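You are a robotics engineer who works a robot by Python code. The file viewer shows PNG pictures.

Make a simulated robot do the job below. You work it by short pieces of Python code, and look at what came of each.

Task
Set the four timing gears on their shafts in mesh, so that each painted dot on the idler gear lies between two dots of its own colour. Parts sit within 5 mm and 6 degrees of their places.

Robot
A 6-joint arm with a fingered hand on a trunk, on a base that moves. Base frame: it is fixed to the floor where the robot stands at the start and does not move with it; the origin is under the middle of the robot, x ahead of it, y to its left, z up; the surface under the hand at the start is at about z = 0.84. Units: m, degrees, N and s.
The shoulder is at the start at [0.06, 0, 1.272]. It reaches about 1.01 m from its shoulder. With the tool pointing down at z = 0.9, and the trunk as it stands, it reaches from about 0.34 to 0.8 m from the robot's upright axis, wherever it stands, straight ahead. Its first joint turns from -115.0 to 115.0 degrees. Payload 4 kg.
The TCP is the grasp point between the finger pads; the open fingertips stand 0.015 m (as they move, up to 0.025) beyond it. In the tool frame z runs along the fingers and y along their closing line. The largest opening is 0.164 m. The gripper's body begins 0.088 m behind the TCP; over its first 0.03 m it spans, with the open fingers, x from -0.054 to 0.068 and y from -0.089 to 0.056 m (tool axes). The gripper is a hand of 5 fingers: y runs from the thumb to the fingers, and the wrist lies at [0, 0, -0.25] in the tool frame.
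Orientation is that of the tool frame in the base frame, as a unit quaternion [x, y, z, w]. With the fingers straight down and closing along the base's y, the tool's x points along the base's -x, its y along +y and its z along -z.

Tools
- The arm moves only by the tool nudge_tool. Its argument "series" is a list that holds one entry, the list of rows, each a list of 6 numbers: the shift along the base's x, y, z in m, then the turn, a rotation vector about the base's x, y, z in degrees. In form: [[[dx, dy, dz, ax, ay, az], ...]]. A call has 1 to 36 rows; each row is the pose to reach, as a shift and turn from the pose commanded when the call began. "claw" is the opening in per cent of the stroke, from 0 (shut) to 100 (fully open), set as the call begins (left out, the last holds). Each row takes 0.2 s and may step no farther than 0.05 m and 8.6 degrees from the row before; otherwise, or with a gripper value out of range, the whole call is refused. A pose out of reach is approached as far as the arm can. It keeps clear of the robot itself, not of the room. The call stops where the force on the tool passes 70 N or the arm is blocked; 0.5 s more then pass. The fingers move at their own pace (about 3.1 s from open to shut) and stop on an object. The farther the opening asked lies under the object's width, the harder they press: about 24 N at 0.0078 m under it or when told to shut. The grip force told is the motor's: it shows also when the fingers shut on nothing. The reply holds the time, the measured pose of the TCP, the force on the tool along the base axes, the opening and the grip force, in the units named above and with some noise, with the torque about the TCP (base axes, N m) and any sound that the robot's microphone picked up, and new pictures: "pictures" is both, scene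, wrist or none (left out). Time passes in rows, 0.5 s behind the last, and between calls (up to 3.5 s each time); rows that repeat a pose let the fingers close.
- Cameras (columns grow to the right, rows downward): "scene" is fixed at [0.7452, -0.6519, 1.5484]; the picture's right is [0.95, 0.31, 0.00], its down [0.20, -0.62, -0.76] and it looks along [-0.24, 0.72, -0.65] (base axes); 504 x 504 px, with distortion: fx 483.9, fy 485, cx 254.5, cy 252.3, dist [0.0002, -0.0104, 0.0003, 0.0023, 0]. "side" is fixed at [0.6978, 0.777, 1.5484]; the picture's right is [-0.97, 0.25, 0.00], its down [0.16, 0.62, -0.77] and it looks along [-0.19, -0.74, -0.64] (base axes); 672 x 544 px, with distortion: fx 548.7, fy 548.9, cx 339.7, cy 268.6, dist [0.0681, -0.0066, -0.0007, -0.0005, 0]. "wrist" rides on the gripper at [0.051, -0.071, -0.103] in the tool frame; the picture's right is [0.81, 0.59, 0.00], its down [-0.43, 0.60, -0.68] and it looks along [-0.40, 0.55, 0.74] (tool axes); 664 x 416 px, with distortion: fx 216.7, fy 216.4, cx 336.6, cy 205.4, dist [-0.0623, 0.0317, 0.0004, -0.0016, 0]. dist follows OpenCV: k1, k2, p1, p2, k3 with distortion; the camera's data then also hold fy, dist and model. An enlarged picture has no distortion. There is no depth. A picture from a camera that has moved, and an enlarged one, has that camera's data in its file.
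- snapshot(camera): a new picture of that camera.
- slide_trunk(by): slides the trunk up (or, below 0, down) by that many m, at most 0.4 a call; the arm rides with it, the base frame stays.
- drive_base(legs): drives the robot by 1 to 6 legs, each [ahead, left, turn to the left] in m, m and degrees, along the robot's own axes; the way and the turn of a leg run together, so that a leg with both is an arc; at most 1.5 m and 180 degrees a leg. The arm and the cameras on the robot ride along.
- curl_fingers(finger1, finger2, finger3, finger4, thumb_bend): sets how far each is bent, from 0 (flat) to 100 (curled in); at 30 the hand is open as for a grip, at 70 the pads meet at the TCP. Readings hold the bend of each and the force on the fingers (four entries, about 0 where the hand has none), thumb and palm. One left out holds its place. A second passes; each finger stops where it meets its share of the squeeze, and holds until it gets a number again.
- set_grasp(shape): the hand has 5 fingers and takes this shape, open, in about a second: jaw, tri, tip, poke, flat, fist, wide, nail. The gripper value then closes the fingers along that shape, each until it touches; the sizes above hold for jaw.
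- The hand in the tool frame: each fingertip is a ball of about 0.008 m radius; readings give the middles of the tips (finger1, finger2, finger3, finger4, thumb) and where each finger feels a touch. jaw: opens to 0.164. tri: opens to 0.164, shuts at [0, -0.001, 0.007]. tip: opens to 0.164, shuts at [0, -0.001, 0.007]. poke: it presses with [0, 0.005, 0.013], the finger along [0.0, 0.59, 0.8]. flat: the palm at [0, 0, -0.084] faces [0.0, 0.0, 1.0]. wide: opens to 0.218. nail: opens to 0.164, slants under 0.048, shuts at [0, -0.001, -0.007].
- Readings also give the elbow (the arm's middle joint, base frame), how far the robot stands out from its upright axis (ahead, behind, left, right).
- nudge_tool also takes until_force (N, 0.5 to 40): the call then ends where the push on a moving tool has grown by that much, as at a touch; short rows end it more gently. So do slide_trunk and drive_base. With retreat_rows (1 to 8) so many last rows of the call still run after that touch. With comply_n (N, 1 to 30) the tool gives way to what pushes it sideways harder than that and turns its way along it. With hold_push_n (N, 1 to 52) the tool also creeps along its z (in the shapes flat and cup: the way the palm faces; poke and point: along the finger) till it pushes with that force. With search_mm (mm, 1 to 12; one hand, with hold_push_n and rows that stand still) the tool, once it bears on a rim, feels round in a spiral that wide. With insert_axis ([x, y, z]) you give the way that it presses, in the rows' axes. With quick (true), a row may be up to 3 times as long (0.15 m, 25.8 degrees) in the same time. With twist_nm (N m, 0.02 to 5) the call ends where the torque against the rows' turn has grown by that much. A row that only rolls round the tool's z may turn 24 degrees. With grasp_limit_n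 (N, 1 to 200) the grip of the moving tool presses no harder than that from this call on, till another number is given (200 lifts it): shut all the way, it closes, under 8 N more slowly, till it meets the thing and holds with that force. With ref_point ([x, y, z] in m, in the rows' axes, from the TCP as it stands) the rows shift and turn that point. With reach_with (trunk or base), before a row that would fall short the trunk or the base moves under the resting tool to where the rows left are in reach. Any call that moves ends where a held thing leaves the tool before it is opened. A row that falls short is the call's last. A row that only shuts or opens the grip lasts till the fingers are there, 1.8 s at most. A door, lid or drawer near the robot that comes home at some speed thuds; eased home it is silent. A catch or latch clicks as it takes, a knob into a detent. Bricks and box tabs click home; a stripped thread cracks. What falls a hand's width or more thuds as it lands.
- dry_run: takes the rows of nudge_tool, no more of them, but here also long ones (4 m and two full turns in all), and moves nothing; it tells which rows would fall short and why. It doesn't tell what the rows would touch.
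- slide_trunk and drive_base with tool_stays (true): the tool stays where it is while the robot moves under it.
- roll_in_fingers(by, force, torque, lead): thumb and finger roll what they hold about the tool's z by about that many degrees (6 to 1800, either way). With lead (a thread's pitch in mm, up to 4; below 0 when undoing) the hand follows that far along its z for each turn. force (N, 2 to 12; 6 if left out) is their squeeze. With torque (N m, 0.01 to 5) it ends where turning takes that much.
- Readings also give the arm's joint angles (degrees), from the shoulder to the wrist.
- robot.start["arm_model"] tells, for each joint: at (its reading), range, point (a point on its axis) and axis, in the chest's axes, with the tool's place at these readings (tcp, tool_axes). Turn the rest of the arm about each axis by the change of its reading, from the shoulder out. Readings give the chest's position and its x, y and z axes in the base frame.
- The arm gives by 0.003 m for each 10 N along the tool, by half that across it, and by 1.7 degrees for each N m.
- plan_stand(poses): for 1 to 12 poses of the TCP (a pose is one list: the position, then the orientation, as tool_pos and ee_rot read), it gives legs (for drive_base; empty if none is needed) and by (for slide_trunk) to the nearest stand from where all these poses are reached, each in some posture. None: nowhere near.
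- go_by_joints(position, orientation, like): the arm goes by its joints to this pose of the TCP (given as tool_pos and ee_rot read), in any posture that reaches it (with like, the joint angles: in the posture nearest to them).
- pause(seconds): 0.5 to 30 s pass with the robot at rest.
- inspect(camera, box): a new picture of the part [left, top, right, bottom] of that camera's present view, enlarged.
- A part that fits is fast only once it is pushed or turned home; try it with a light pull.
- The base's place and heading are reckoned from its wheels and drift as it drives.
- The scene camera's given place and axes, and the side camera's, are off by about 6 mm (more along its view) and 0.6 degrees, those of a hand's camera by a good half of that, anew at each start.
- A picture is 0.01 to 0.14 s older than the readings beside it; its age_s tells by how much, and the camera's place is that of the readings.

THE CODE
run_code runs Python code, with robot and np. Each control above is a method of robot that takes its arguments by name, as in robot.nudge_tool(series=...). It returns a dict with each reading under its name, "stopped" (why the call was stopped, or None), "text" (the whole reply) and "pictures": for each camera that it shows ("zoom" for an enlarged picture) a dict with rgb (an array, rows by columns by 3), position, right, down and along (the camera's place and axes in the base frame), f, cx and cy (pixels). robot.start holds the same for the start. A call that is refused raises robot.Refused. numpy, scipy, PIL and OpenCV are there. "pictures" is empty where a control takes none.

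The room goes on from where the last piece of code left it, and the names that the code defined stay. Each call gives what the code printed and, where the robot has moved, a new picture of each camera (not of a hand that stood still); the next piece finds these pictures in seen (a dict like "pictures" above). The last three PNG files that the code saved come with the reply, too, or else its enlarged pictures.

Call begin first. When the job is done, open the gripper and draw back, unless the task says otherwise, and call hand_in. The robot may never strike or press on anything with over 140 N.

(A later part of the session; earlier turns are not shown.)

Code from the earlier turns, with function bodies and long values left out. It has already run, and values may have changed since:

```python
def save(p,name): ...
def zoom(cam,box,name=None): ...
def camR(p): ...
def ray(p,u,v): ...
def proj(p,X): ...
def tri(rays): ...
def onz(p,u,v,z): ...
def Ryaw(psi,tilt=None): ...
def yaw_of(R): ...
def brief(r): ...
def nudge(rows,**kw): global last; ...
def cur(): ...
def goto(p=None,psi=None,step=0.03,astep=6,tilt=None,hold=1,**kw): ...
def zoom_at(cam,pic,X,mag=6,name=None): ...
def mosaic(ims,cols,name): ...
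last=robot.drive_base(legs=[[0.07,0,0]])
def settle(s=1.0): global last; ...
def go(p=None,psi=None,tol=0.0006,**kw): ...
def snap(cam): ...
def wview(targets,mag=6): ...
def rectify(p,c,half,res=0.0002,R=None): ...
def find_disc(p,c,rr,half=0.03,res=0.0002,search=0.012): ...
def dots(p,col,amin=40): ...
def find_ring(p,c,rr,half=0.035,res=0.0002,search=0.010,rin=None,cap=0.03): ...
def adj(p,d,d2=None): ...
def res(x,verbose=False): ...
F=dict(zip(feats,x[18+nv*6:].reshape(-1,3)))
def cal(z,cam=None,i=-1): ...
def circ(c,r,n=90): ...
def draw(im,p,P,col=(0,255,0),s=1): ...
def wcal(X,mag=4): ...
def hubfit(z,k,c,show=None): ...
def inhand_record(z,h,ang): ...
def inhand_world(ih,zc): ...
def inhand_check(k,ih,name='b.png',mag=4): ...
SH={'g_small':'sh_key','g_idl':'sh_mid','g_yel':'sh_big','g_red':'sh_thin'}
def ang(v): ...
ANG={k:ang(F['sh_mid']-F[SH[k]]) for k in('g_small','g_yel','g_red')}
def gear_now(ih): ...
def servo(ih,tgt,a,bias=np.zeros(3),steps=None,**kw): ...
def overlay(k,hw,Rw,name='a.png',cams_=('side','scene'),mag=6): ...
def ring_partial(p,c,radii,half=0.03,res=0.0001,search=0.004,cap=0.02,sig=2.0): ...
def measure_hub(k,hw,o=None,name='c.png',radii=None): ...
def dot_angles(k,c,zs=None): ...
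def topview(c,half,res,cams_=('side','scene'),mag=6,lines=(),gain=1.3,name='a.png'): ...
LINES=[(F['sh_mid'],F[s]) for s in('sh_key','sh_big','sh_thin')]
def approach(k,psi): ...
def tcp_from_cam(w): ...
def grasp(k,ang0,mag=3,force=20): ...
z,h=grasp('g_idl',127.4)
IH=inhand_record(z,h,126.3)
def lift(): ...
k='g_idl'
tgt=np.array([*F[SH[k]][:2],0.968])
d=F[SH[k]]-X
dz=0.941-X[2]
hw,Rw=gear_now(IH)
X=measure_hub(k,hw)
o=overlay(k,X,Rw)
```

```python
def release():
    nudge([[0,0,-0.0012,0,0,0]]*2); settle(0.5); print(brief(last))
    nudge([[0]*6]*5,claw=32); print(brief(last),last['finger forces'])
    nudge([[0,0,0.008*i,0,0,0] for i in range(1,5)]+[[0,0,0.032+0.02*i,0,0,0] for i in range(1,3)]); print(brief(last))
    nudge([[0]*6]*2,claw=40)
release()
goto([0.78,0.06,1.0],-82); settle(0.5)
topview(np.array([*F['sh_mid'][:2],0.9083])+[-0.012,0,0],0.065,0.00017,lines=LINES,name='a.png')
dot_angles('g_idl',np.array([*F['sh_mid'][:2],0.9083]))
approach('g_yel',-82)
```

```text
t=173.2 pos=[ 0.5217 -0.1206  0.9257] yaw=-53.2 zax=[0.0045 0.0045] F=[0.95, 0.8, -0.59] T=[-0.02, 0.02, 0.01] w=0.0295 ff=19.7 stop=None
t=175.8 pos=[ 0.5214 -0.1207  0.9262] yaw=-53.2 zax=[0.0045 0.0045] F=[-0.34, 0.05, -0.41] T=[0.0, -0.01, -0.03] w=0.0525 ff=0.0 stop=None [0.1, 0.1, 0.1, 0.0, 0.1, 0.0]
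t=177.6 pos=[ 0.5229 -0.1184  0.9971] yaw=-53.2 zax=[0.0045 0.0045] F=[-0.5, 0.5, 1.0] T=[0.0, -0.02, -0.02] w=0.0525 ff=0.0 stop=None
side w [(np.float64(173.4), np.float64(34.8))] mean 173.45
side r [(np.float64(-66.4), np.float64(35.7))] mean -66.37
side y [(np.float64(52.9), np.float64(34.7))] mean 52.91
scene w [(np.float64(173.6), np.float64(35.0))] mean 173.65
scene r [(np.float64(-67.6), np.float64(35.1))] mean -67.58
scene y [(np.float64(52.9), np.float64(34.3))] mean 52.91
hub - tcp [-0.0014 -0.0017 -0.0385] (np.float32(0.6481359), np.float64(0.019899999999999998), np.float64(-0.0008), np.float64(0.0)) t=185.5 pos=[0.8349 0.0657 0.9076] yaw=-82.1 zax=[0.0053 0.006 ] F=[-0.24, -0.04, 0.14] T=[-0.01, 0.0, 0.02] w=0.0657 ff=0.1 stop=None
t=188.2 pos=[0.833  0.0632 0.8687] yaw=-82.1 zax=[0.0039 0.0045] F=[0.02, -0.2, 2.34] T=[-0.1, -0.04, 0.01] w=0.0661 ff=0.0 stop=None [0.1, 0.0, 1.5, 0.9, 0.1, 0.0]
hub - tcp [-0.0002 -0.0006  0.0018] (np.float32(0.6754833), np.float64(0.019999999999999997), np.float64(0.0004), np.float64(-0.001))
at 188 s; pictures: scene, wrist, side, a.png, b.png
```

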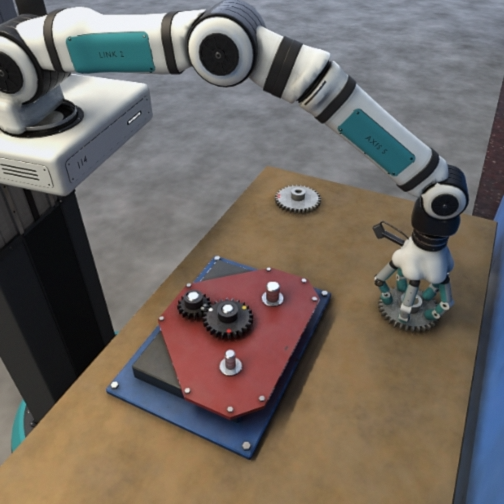

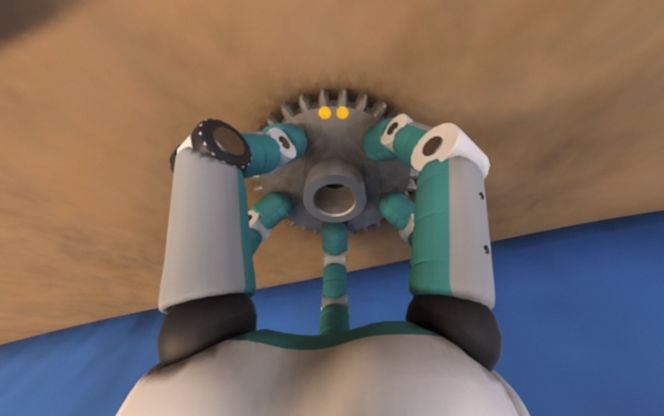

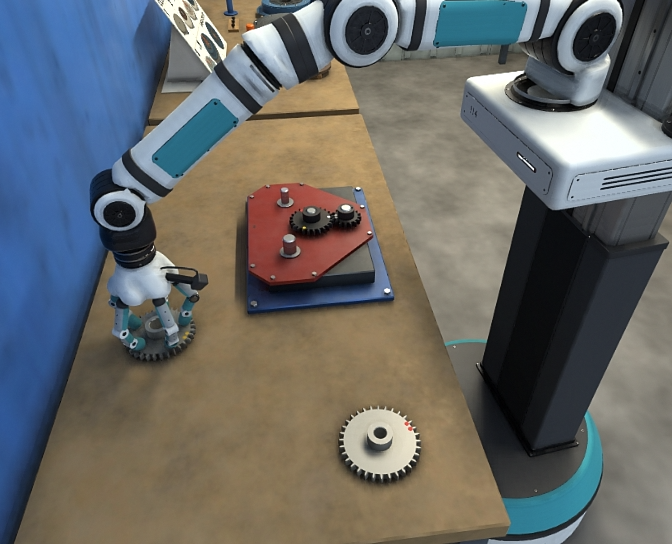

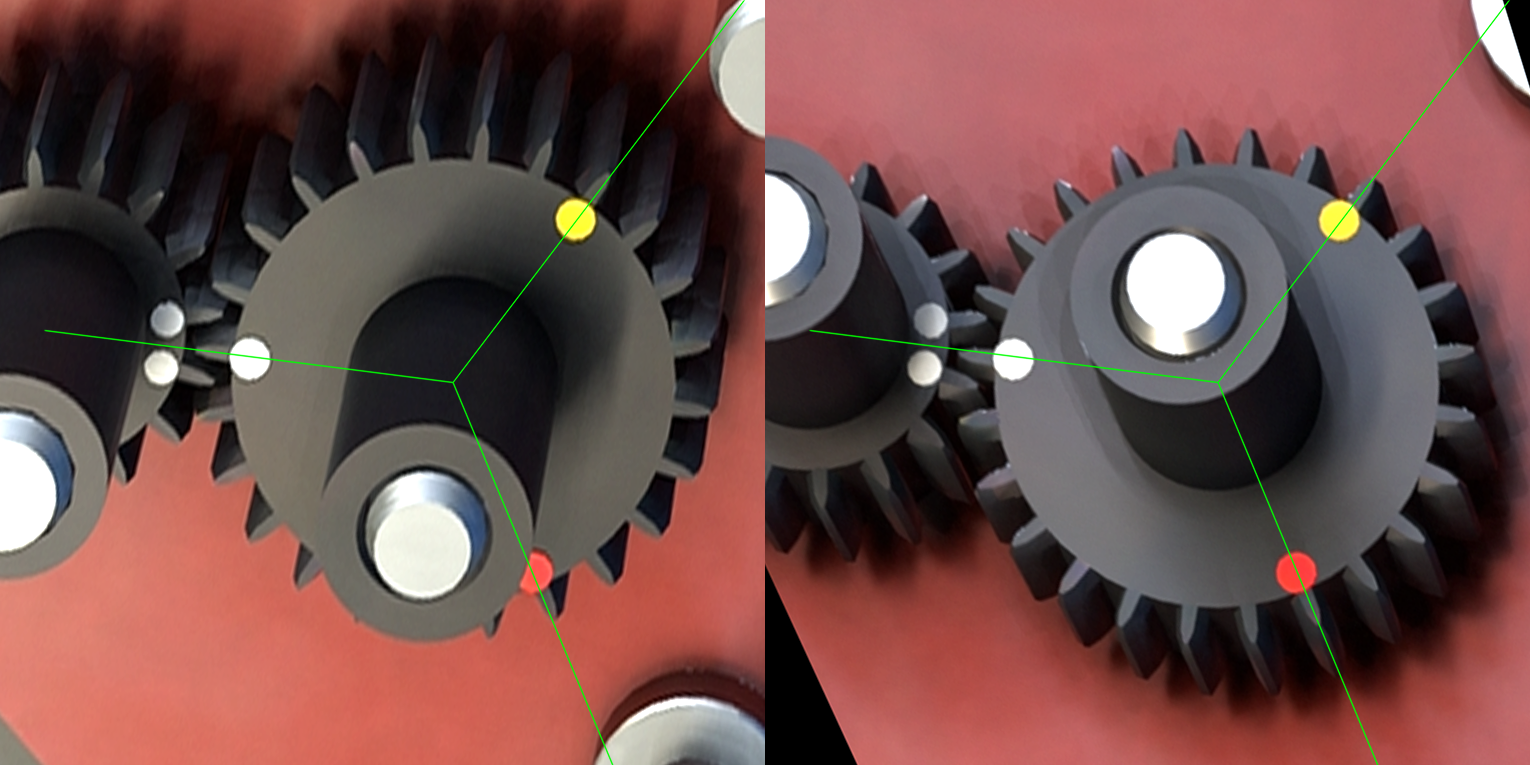

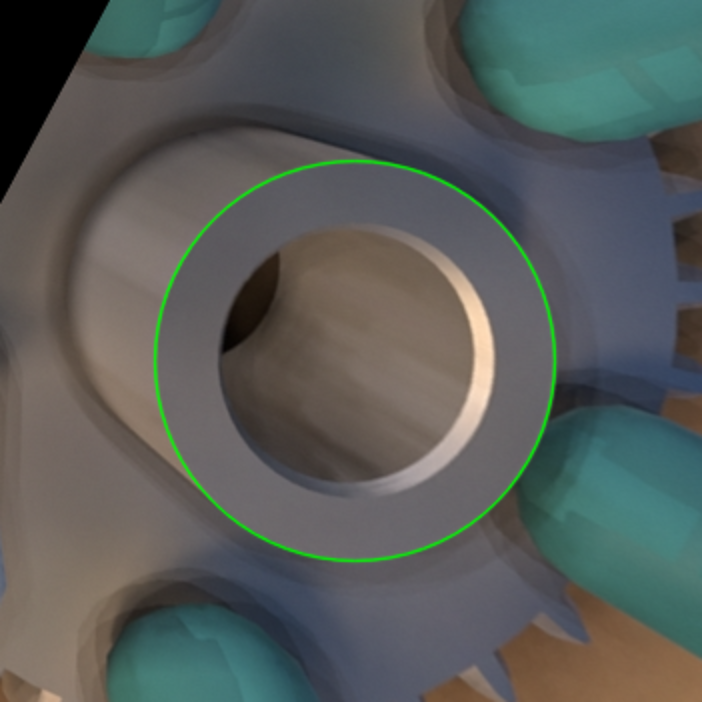

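```python
k='g_yel'
nudge([[-0.0002,-0.0004,0.002,0,0,0]]*2); settle(0.5); print(brief(last),last['finger forces'])
z,h=grasp(k,152.3,mag=2.4,force=24); save(z,'a.png')
X=measure_hub(k,F[k+'_hub']); dot_angles(k,np.array([*X[:2],0.8523]))
```

```text
t=189.5 pos=[0.8338 0.0626 0.8705] yaw=-82.1 zax=[0.0022 0.0087] F=[-0.32, -0.14, 0.04] T=[-0.01, 0.02, -0.01] w=0.0663 ff=0.1 stop=None [0.0, 0.0, 0.1, 0.0, 0.0, 0.0]
t=192.5 pos=[0.8311 0.0617 0.8695] yaw=-82.1 zax=[0.0022 0.0087] F=[0.57, -1.7, 0.21] T=[-0.02, 0.01, 0.03] w=0.0351 ff=24.1 stop=None [21.0, 20.5, 22.2, 19.8, 22.0, 0.0]
hub [0.8312 0.0637 0.8699] (np.float32(0.2984767), np.float64(0.0197), np.float64(-0.0018000000000000002), np.float64(0.0)) hub - tcp [-0.0005  0.0007  0.0009]
side y [(np.float64(158.2), np.float64(47.4)), (np.float64(146.6), np.float64(47.4))] mean 152.4
scene y [(np.float64(158.2), np.float64(47.4)), (np.float64(146.6), np.float64(47.4))] mean 152.4
side [0.3 0.1 0. ] 0.37
scene [ 0.1 -0.1  0. ] 0.44
hub [0.8332 0.0638 0.8698] res mm [0.1023 0.1023] vs shaft mm [250.2424 103.9829 -58.1177]
side y [(np.float64(157.9), np.float64(49.1)), (np.float64(146.7), np.float64(49.2))] mean 152.3
scene y [(np.float64(158.7), np.float64(49.0))] mean 158.74
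at 193 s; pictures: scene, wrist, side, a.png, c.png
```

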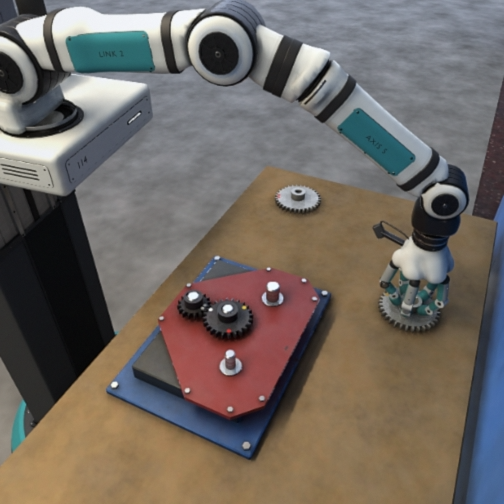

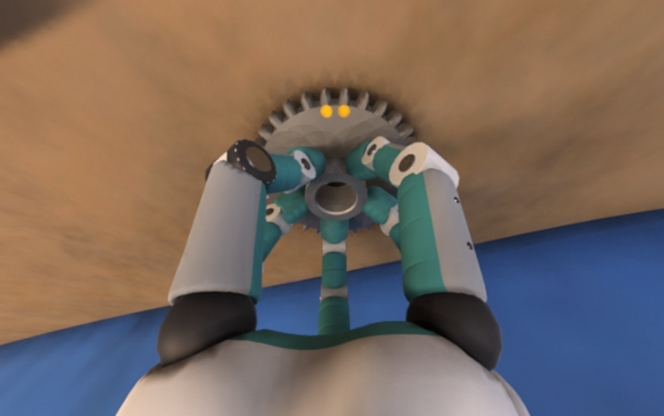

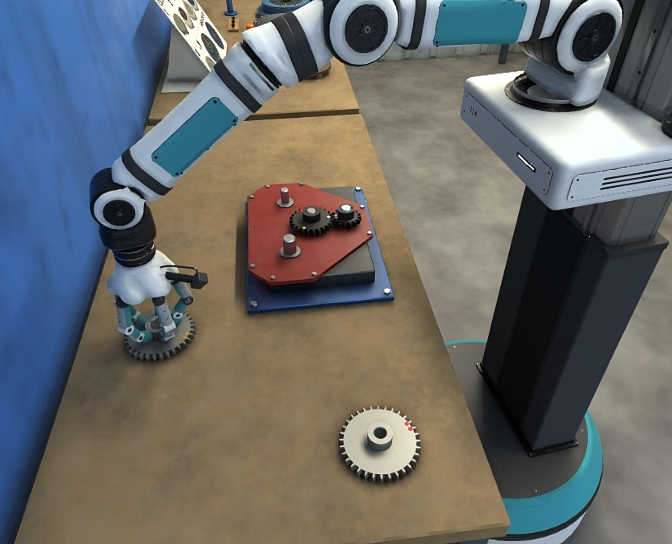

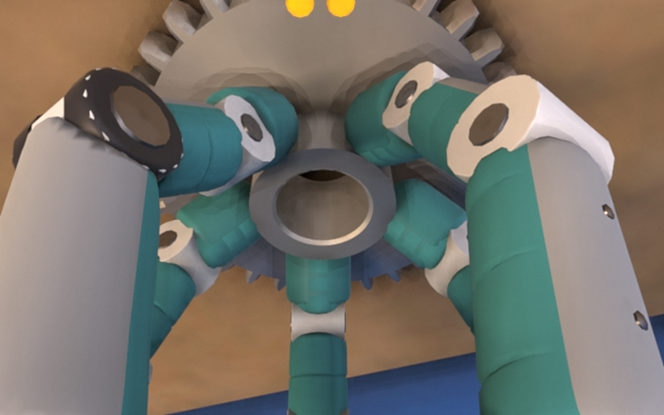

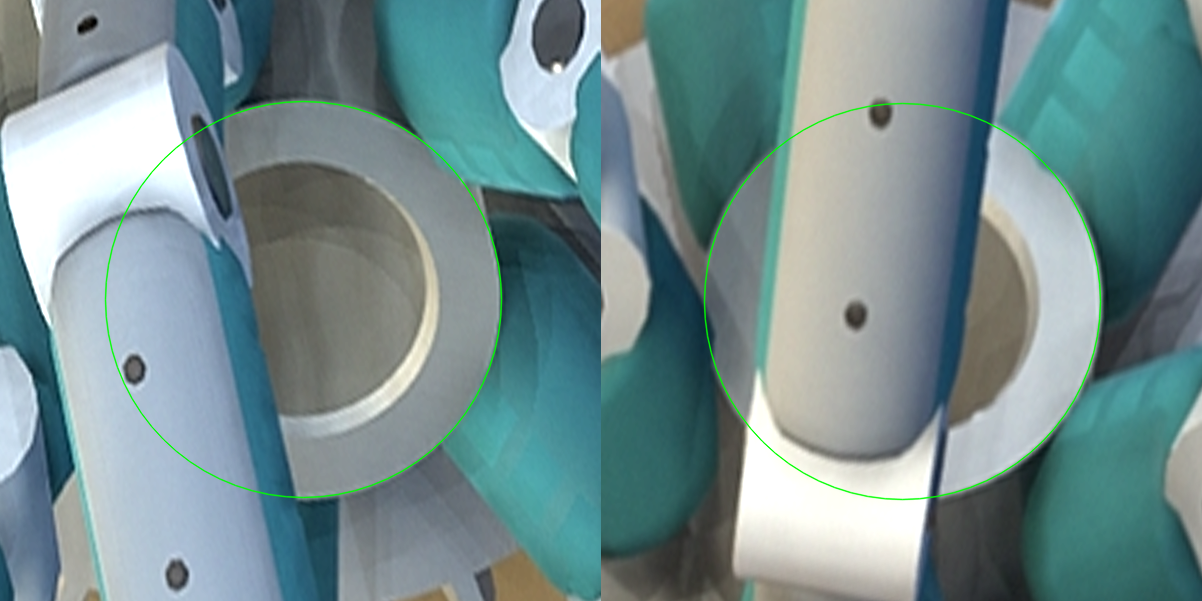

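```python
IH=inhand_record(z,h,152.35)
lift()
assert last['finger_force']>15 and last['mean force'][2]<-4
goto([*F[SH[k]][:2],0.997],-82.1+(ANG[k]+360-152.35),step=0.02,astep=4); settle(0.6); print(brief(last))
tgt=np.array([*F[SH[k]][:2],0.969])
hw,Rw=servo(IH,tgt,ANG[k])
X=measure_hub(k,hw); o=overlay(k,X,Rw,mag=5); inhand_check(k,IH,mag=2.4)
```

```text
t=195.8 pos=[0.8321 0.0622 1.0012] yaw=-82.1 zax=[0.0009 0.0072] F=[-0.29, 0.08, -8.61] T=[-0.02, 0.0, -0.03] w=0.0351 ff=24.1 stop=None [21.6, 22.5, 23.6, 18.3, 23.3, 0.0]
t=201.0 pos=[ 0.5833 -0.0399  0.9945] yaw=-1.6 zax=[0. 0.] F=[0.18, 0.05, -8.48] T=[0.01, -0.05, 0.01] w=0.0351 ff=23.9 stop=None
gear err mm [-0.3389  0.4745 -0.1903] yaw err -0.1909718314537372 tilt deg [ 0.1337 -0.139 ]
side [0.1 1.5 0. ] 0.4
scene [0.4 0.6 0. ] 0.43
hub [ 0.5828 -0.0387  0.9684] res mm [0.1292 0.1292] vs shaft mm [-0.1788  1.4971 40.548 ]
at 203 s; pictures: scene, wrist, side, c.png, a.png, b.png
```

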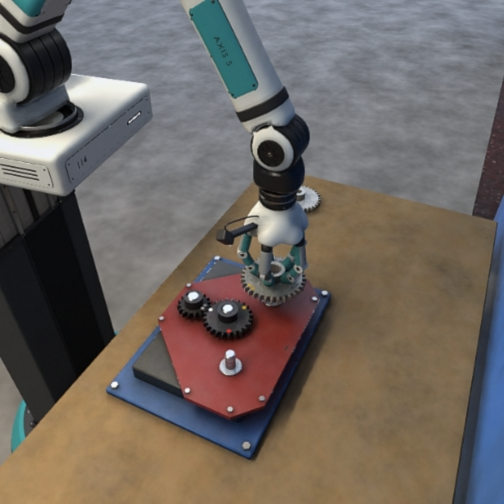

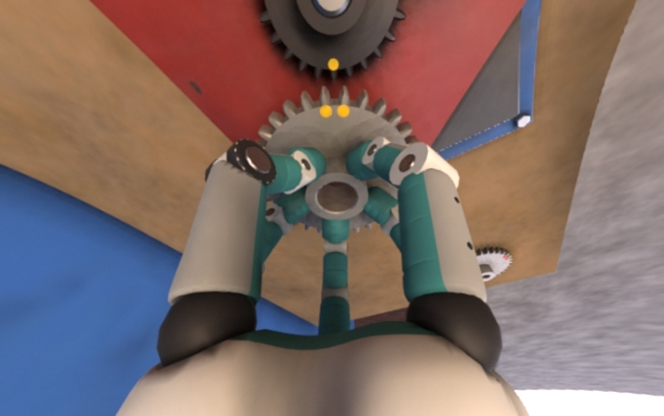

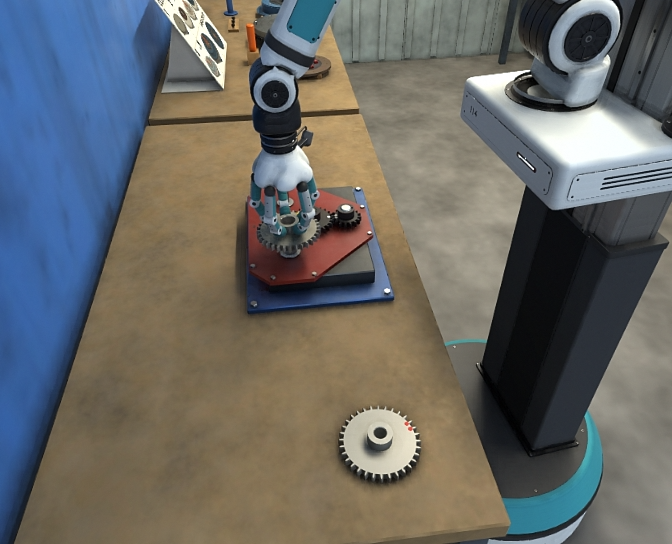

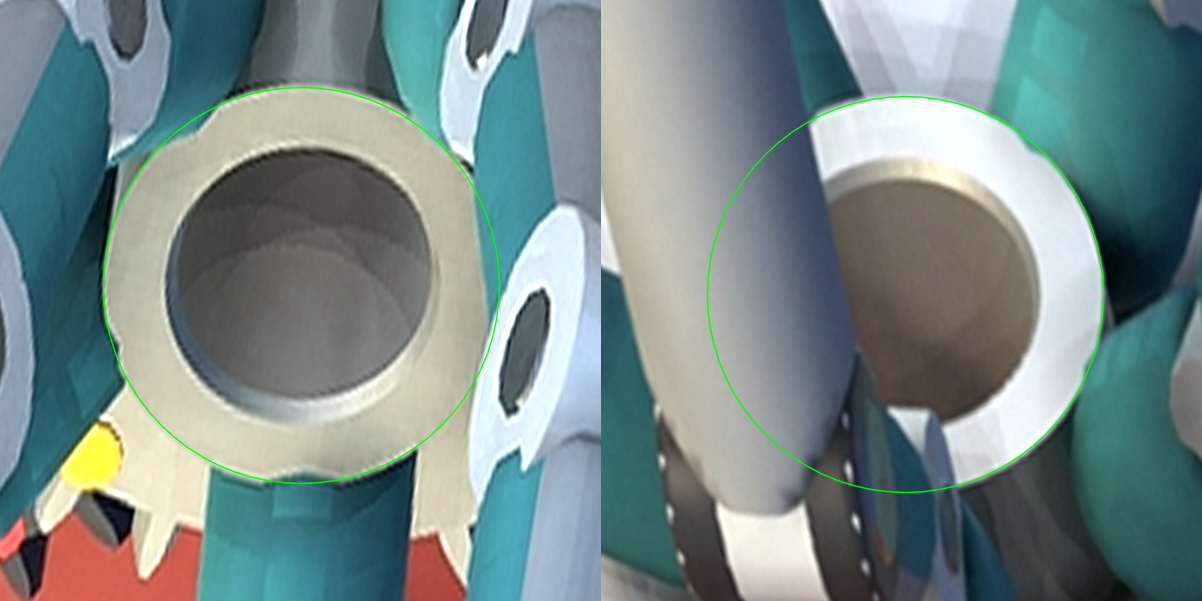

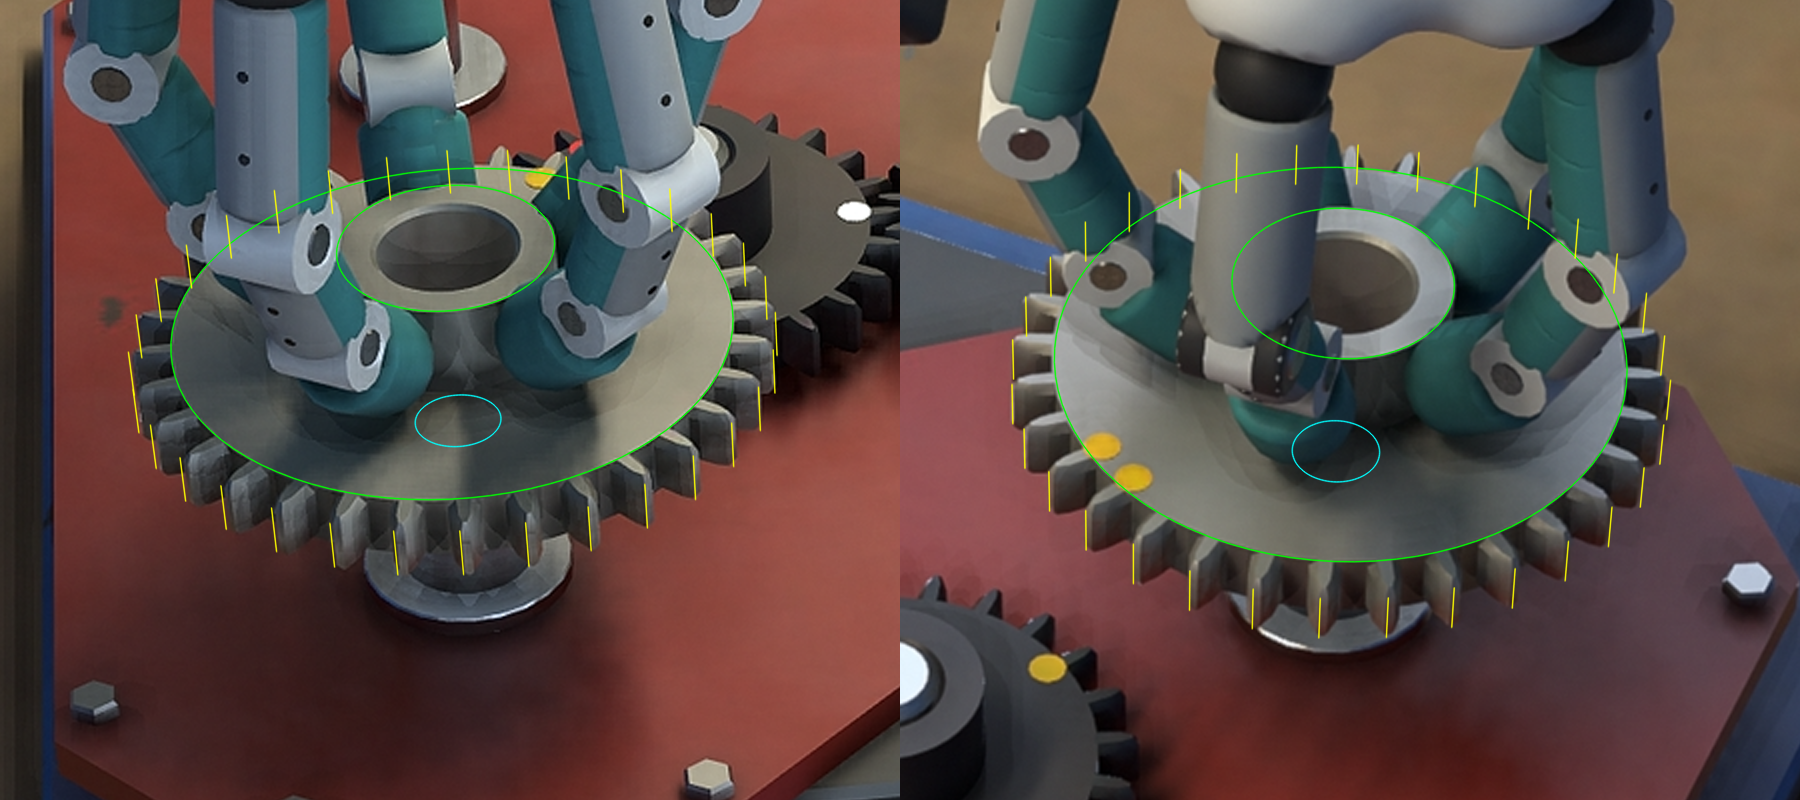

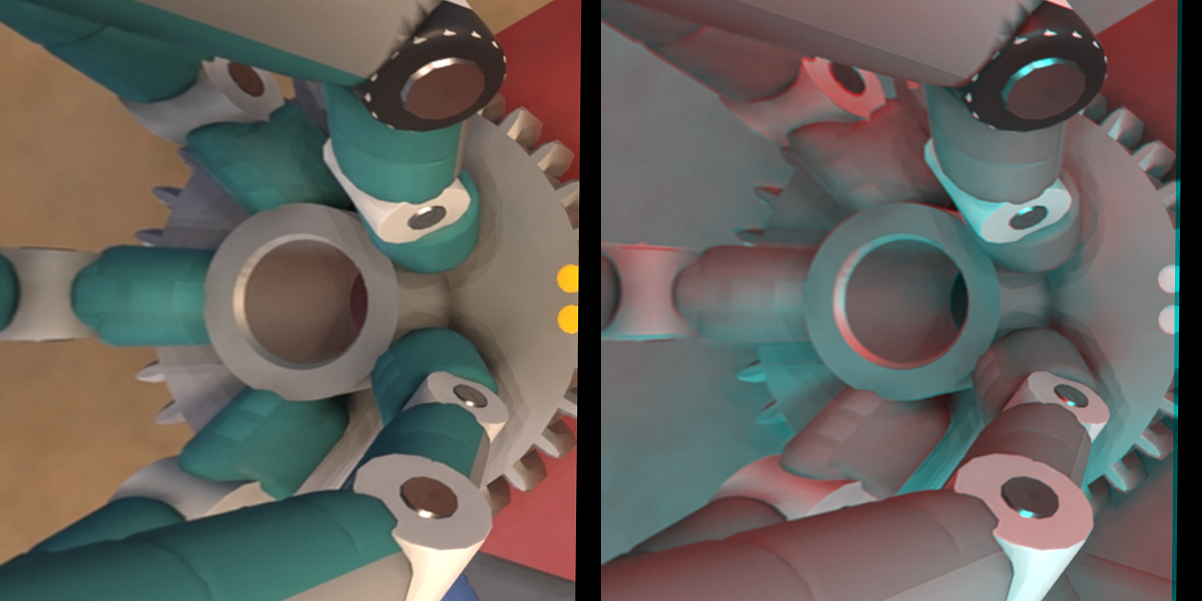

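```python
def stage1(k,X):
    d=F[SH[k]]-X; dz=0.9625-X[2]; nudge([[d[0],d[1],dz,0,0,0]]*2); settle(0.6)
    X=measure_hub(k,X+[d[0],d[1],dz]); d=F[SH[k]]-X
    dz=0.9415-X[2]
    if np.linalg.norm(d[:2])<0.001:
        nudge([[d[0],d[1],dz*i/14,0,0,0] for i in range(1,15)],until_force=6); print(brief(last)); settle(0.5); print(brief(last))
    hw,Rw=gear_now(IH); X=measure_hub(k,hw); print('yaw',ang(Rw[:,0]),ANG[k]); o=overlay(k,X,Rw,mag=5)
    m=F['sh_mid']+(F[SH[k]]-F['sh_mid'])*42/98; m[2]=0.912
    save(wcal(m,4),'b.png'); return X
X=stage1(k,X)
```

```text
side [ 0.1 -0.1  0. ] 0.4
scene [0.3 0.1 0. ] 0.43
hub [ 0.5832 -0.0402  0.9626] res mm [0.1008 0.1008] vs shaft mm [ 0.2166  0.0421 34.6861]
t=207.3 pos=[ 0.5837 -0.0421  0.9425] yaw=-2.1 zax=[-0.0119  0.0062] F=[0.4, 0.8, -8.9] T=[0.02, 0.0, 0.0] w=0.0351 ff=24.0 stop=None
t=207.8 pos=[ 0.5836 -0.0421  0.9426] yaw=-2.1 zax=[-0.0119  0.0062] F=[0.29, 0.34, -8.55] T=[-0.02, -0.01, 0.02] w=0.0347 ff=24.4 stop=None
side [ 0.9 -0.2  0. ] 0.44
scene [1.1 0.5 0. ] 0.41
hub [ 0.5831 -0.0406  0.9427] res mm [0.1101 0.1101] vs shaft mm [ 0.2061 -0.347  14.816 ]
yaw -127.47883545483953 -127.30334108307288
at 208 s; pictures: scene, wrist, side, c.png, a.png, b.png
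```

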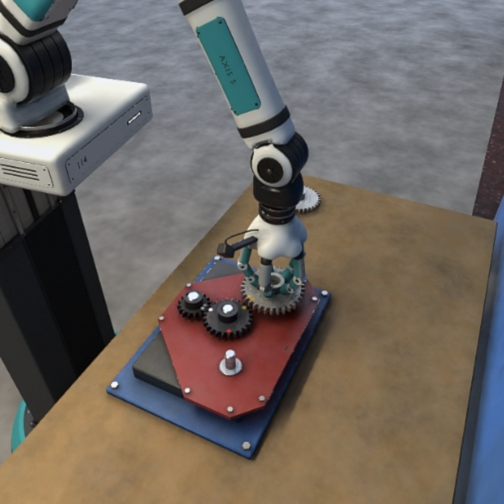

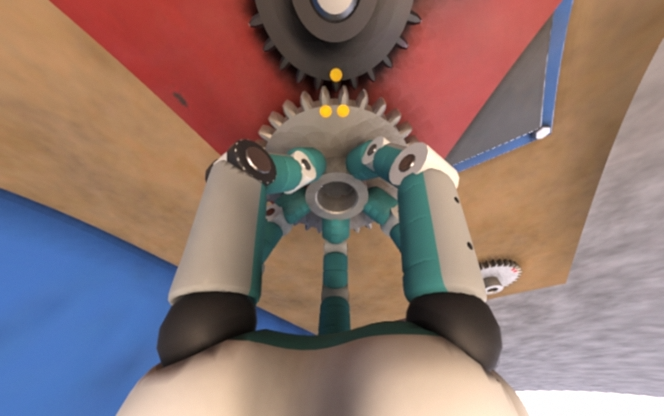

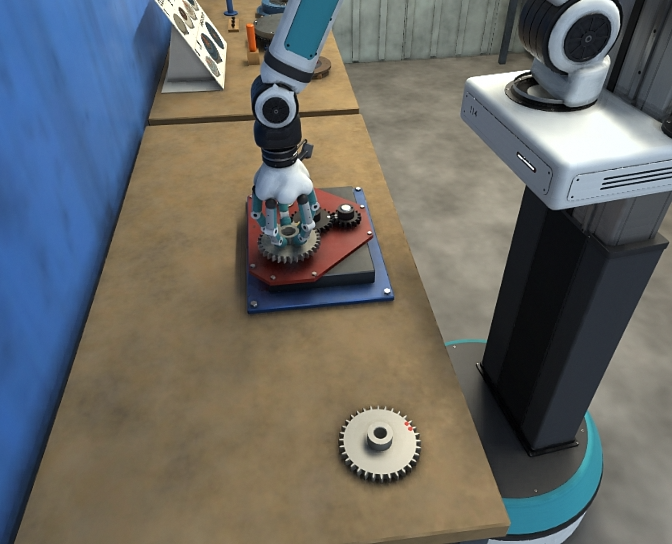

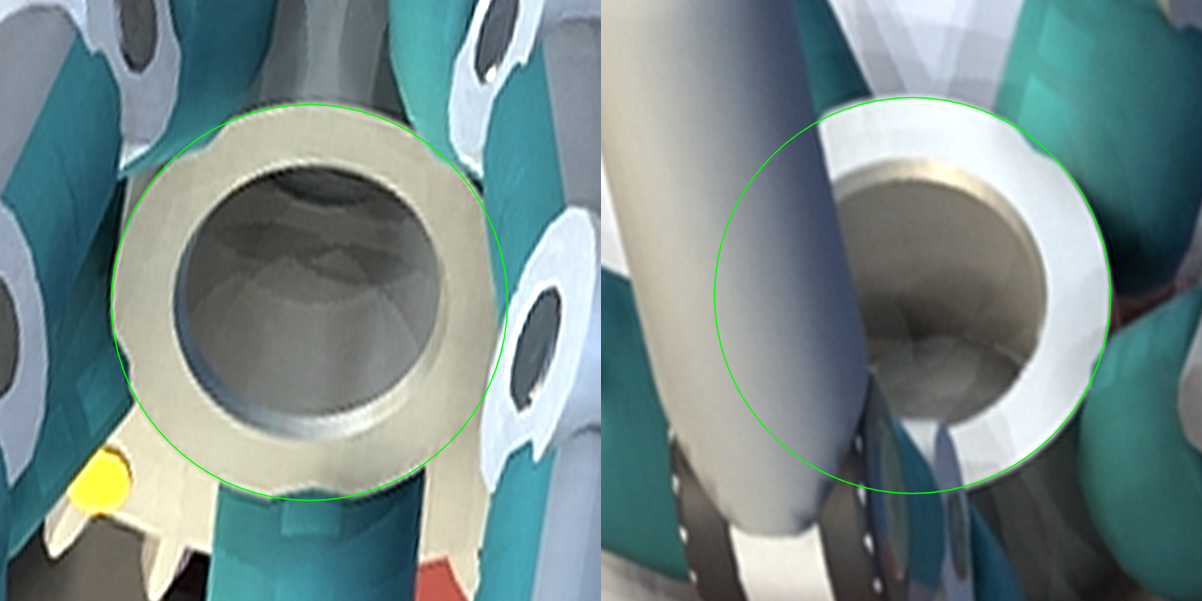

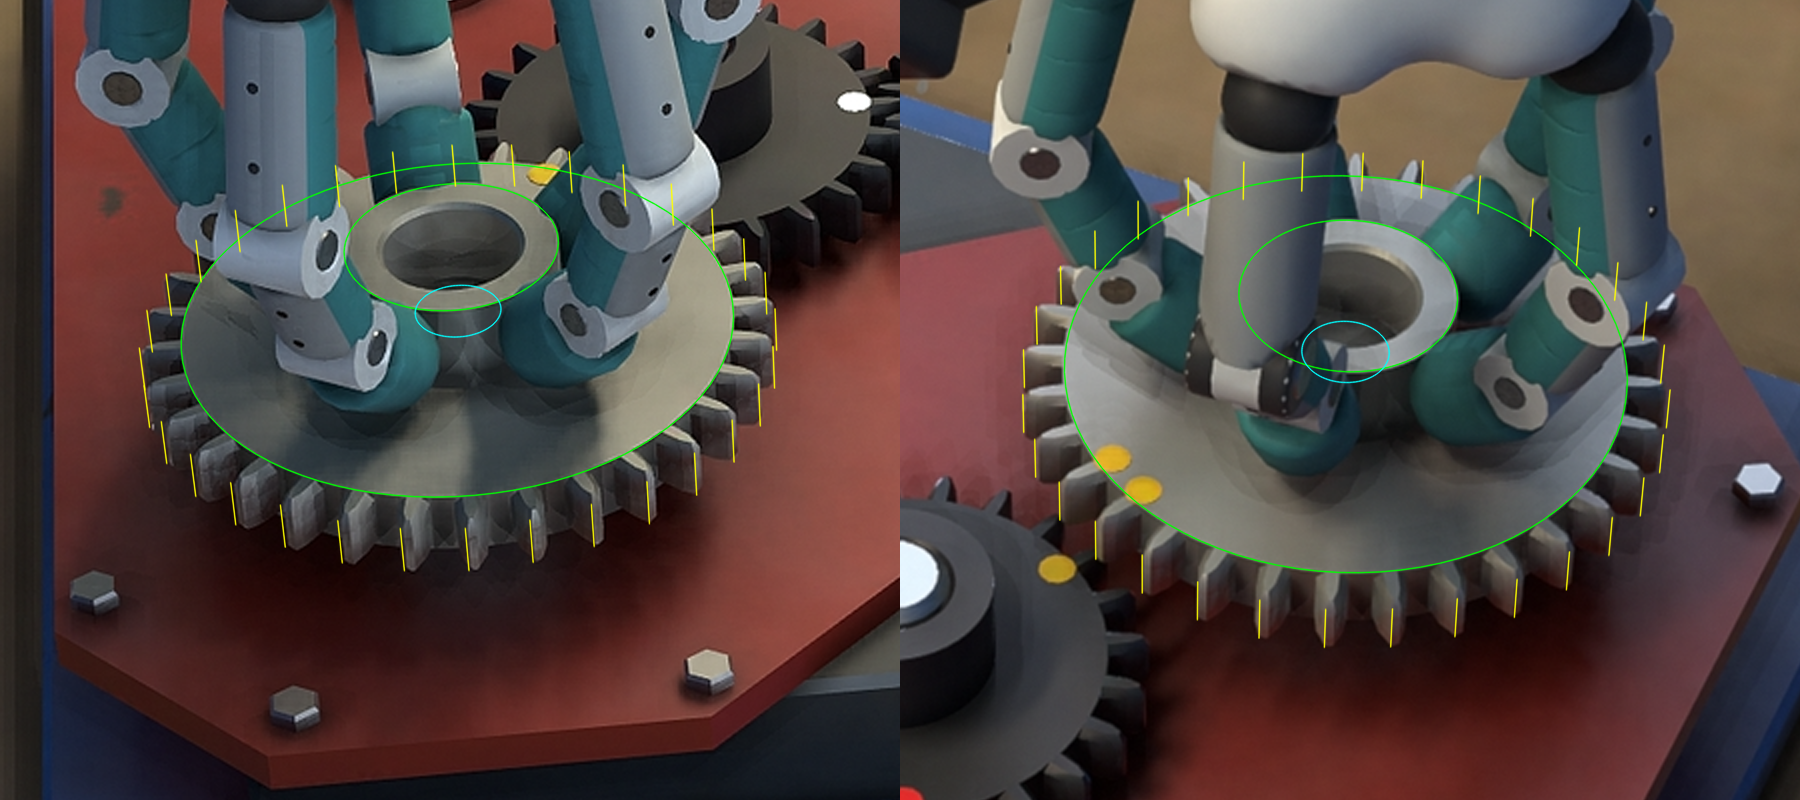

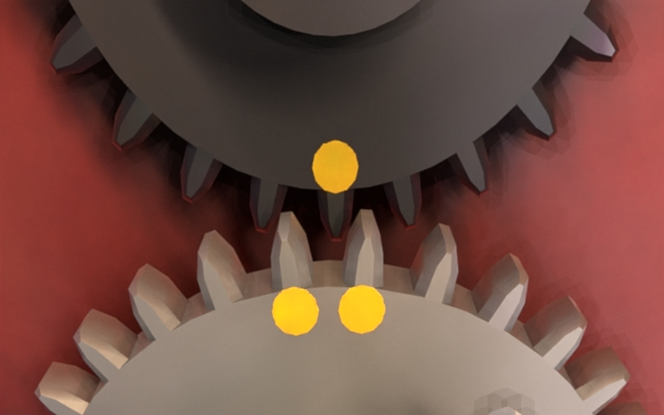

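```python
def stage2(k,dx=0,dy=0,da=0):
    nudge([[dx,dy,-0.001*i,0,0,da*min(1,i/2)] for i in range(1,23)],until_force=8); print(brief(last)); settle(0.5); print(brief(last))
    hw,Rw=gear_now(IH); X=measure_hub(k,hw); o=overlay(k,X,Rw,mag=5)
    m=F['sh_mid']+(F[SH[k]]-F['sh_mid'])*42/98; m[2]=0.908
    save(wcal(m,4),'b.png'); return X
X=stage2(k,0,0.0003,0.4)
```

```text
t=212.5 pos=[ 0.5825 -0.0416  0.9266] yaw=-1.6 zax=[-0.0099  0.0041] F=[0.2, 0.5, -6.7] T=[-0.06, -0.02, 0.03] w=0.0347 ff=24.0 stop=stopped in row 21: the force on the tool changed by as much as was asked; the commanded pose now lies on the row's line, as far along as the tool got
t=213.0 pos=[ 0.5825 -0.0416  0.9266] yaw=-1.6 zax=[-0.0099  0.0041] F=[-0.5, 0.56, -7.56] T=[-0.01, -0.05, -0.04] w=0.0351 ff=23.7 stop=None
side [0.3 3.  0. ] 0.46
scene [ 0.6 -1.4  0. ] 0.41
hub [ 0.5832 -0.0399  0.9261] res mm [0.0654 0.0654] vs shaft mm [ 0.2687  0.3084 -1.7791]
at 213 s; pictures: scene, wrist, side, c.png, a.png, b.png
```

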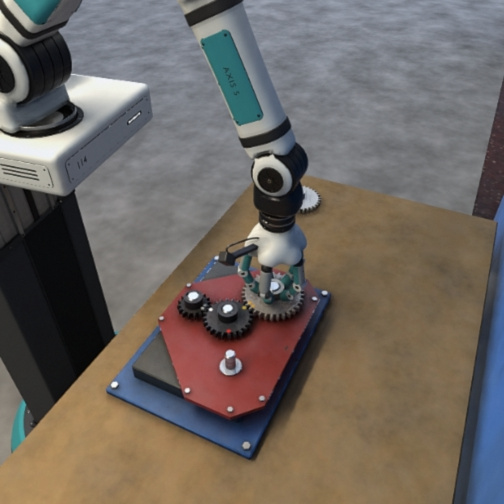

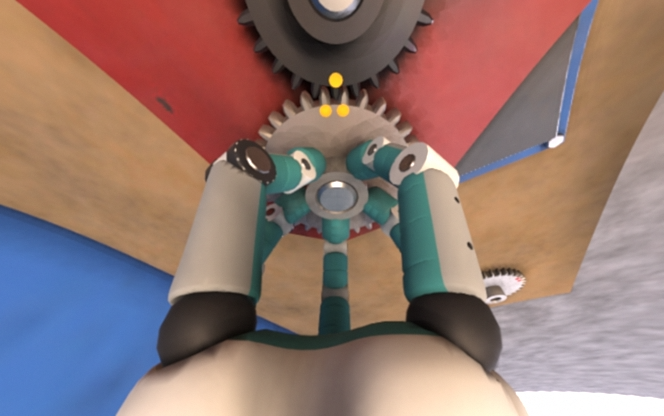

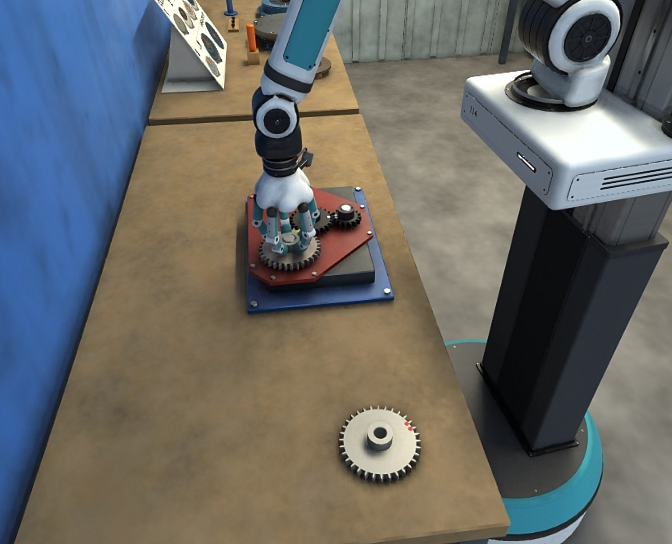

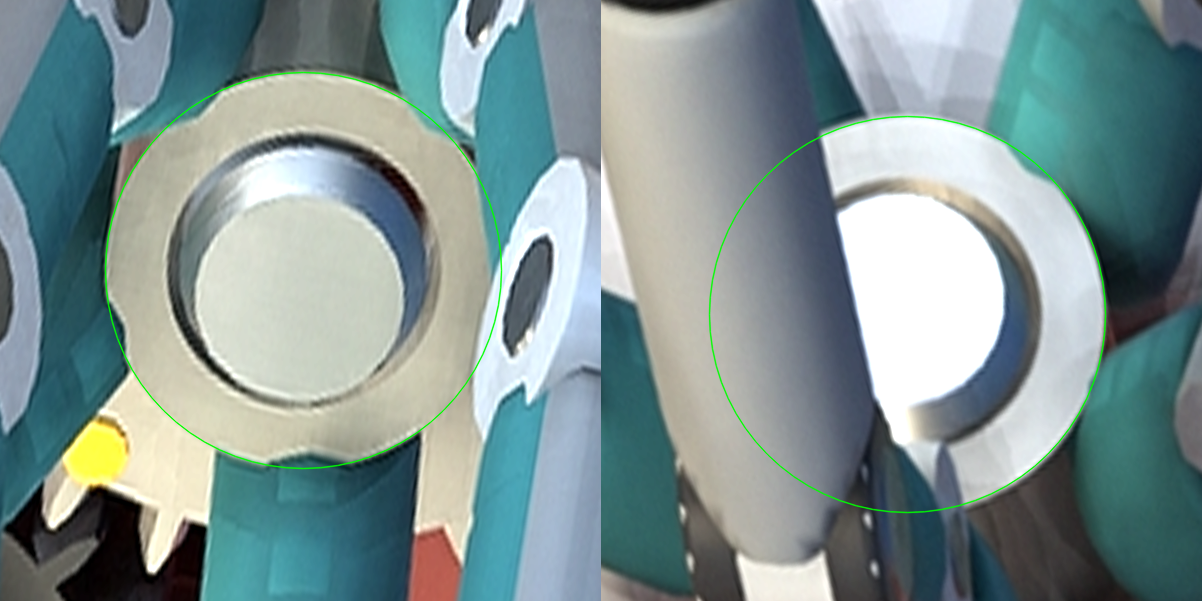

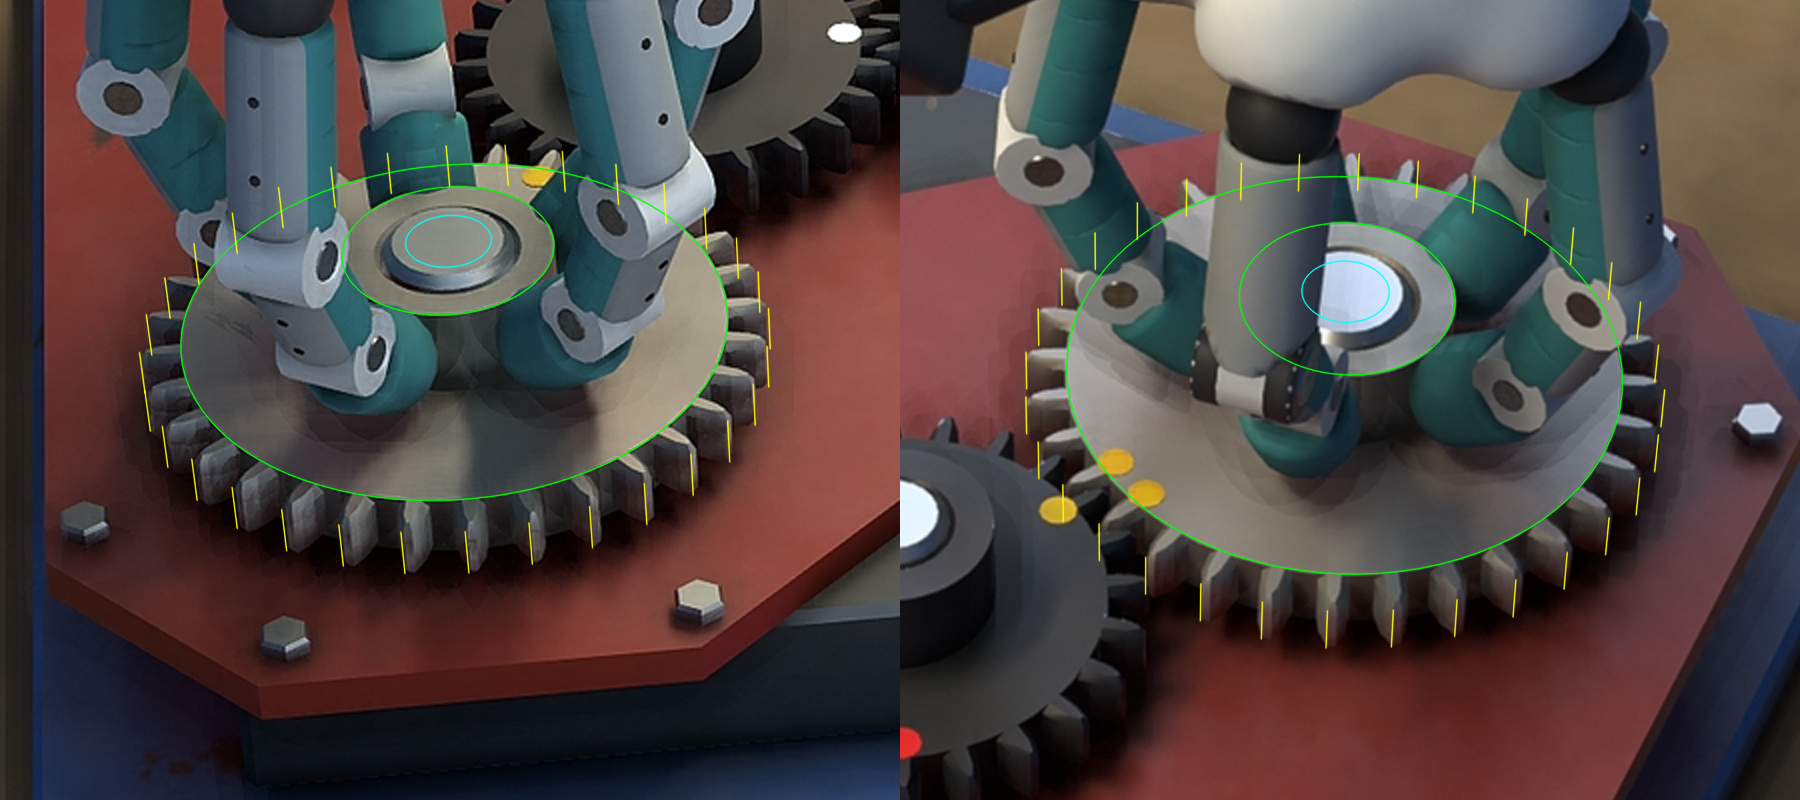

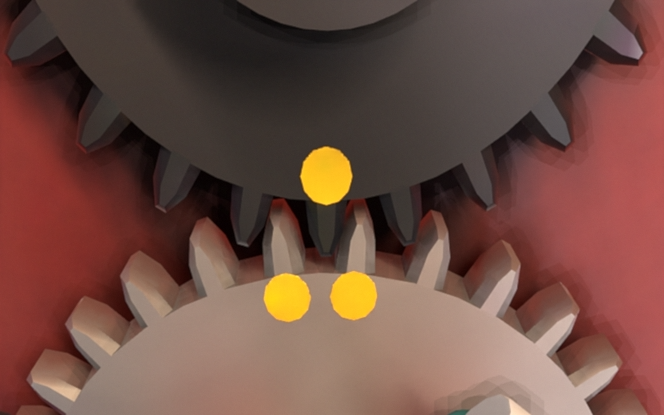

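```python
nudge([[0,0,-0.001,0,0,0]]*2)
release()
goto([0.54,0.30,1.0],-41.6); settle(0.5)
topview(np.array([0.54,-0.09,0.9083]),0.11,0.0003,mag=3.5,lines=LINES,name='a.png',gain=1.1)
def approach(k,psi):
    c=F[k+'_hub']
    goto([c[0],c[1],0.99],psi); goto([c[0],c[1],0.905],psi,step=0.02); settle(0.6)
    z=wcal(c); h,b=hubfit(z,k,c)
    w=snap('wrist'); tcp=tcp_from_cam(w); d=h-tcp; print('hub - tcp',d,b, brief(last))
    nudge([[d[0]*min(1,i/3),d[1]*min(1,i/3),(d[2]+0.0012)*i/8,0,0,0] for i in range(1,9)],until_force=4); settle(0.6); print(brief(last),last['finger forces'])
    z=wcal(c); h,b=hubfit(z,k,c,'b.png'); d=h-tcp_from_cam(snap('wrist')); print('hub - tcp',d,b); return d
k='g_red'
d=approach(k,-41.6)
```

```text
t=215.3 pos=[ 0.5825 -0.0415  0.9262] yaw=-1.6 zax=[-0.0099  0.0041] F=[-2.54, -0.53, -0.29] T=[-0.04, -0.02, -0.02] w=0.0349 ff=23.9 stop=None
t=217.9 pos=[ 0.5828 -0.0414  0.9266] yaw=-1.6 zax=[-0.0099  0.0061] F=[-0.34, -0.1, -0.51] T=[0.0, 0.01, 0.02] w=0.0522 ff=0.0 stop=None [0.0, 0.0, 0.0, 0.1, 0.1, 0.1]
t=219.6 pos=[ 0.5851 -0.0421  0.9955] yaw=-1.6 zax=[-0.0099  0.0041] F=[0.3, 0.3, 0.6] T=[-0.01, 0.04, 0.0] w=0.0522 ff=0.1 stop=None
hub - tcp [-0.0014 -0.0004 -0.0333] (np.float32(0.63442886), np.float64(0.017799999999999996), np.float64(0.0014), np.float64(0.0014)) t=228.5 pos=[0.5332 0.3629 0.903 ] yaw=-41.8 zax=[0.0026 0.0012] F=[0.1, -0.14, -0.03] T=[-0.03, 0.02, -0.03] w=0.0639 ff=0.1 stop=None
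t=231.0 pos=[0.5319 0.3657 0.8725] yaw=-41.8 zax=[0.0026 0.0012] F=[-0.22, 0.3, 0.25] T=[-0.02, 0.01, 0.03] w=0.0639 ff=0.1 stop=None [0.0, 0.1, 0.0, 0.0, 0.1, 0.0]
hub - tcp [-0.0005 -0.0025 -0.0011] (np.float32(0.64810306), np.float64(0.017699999999999997), np.float64(-0.0022), np.float64(-0.001))
at 231 s; pictures: scene, wrist, side, a.png, b.png
```

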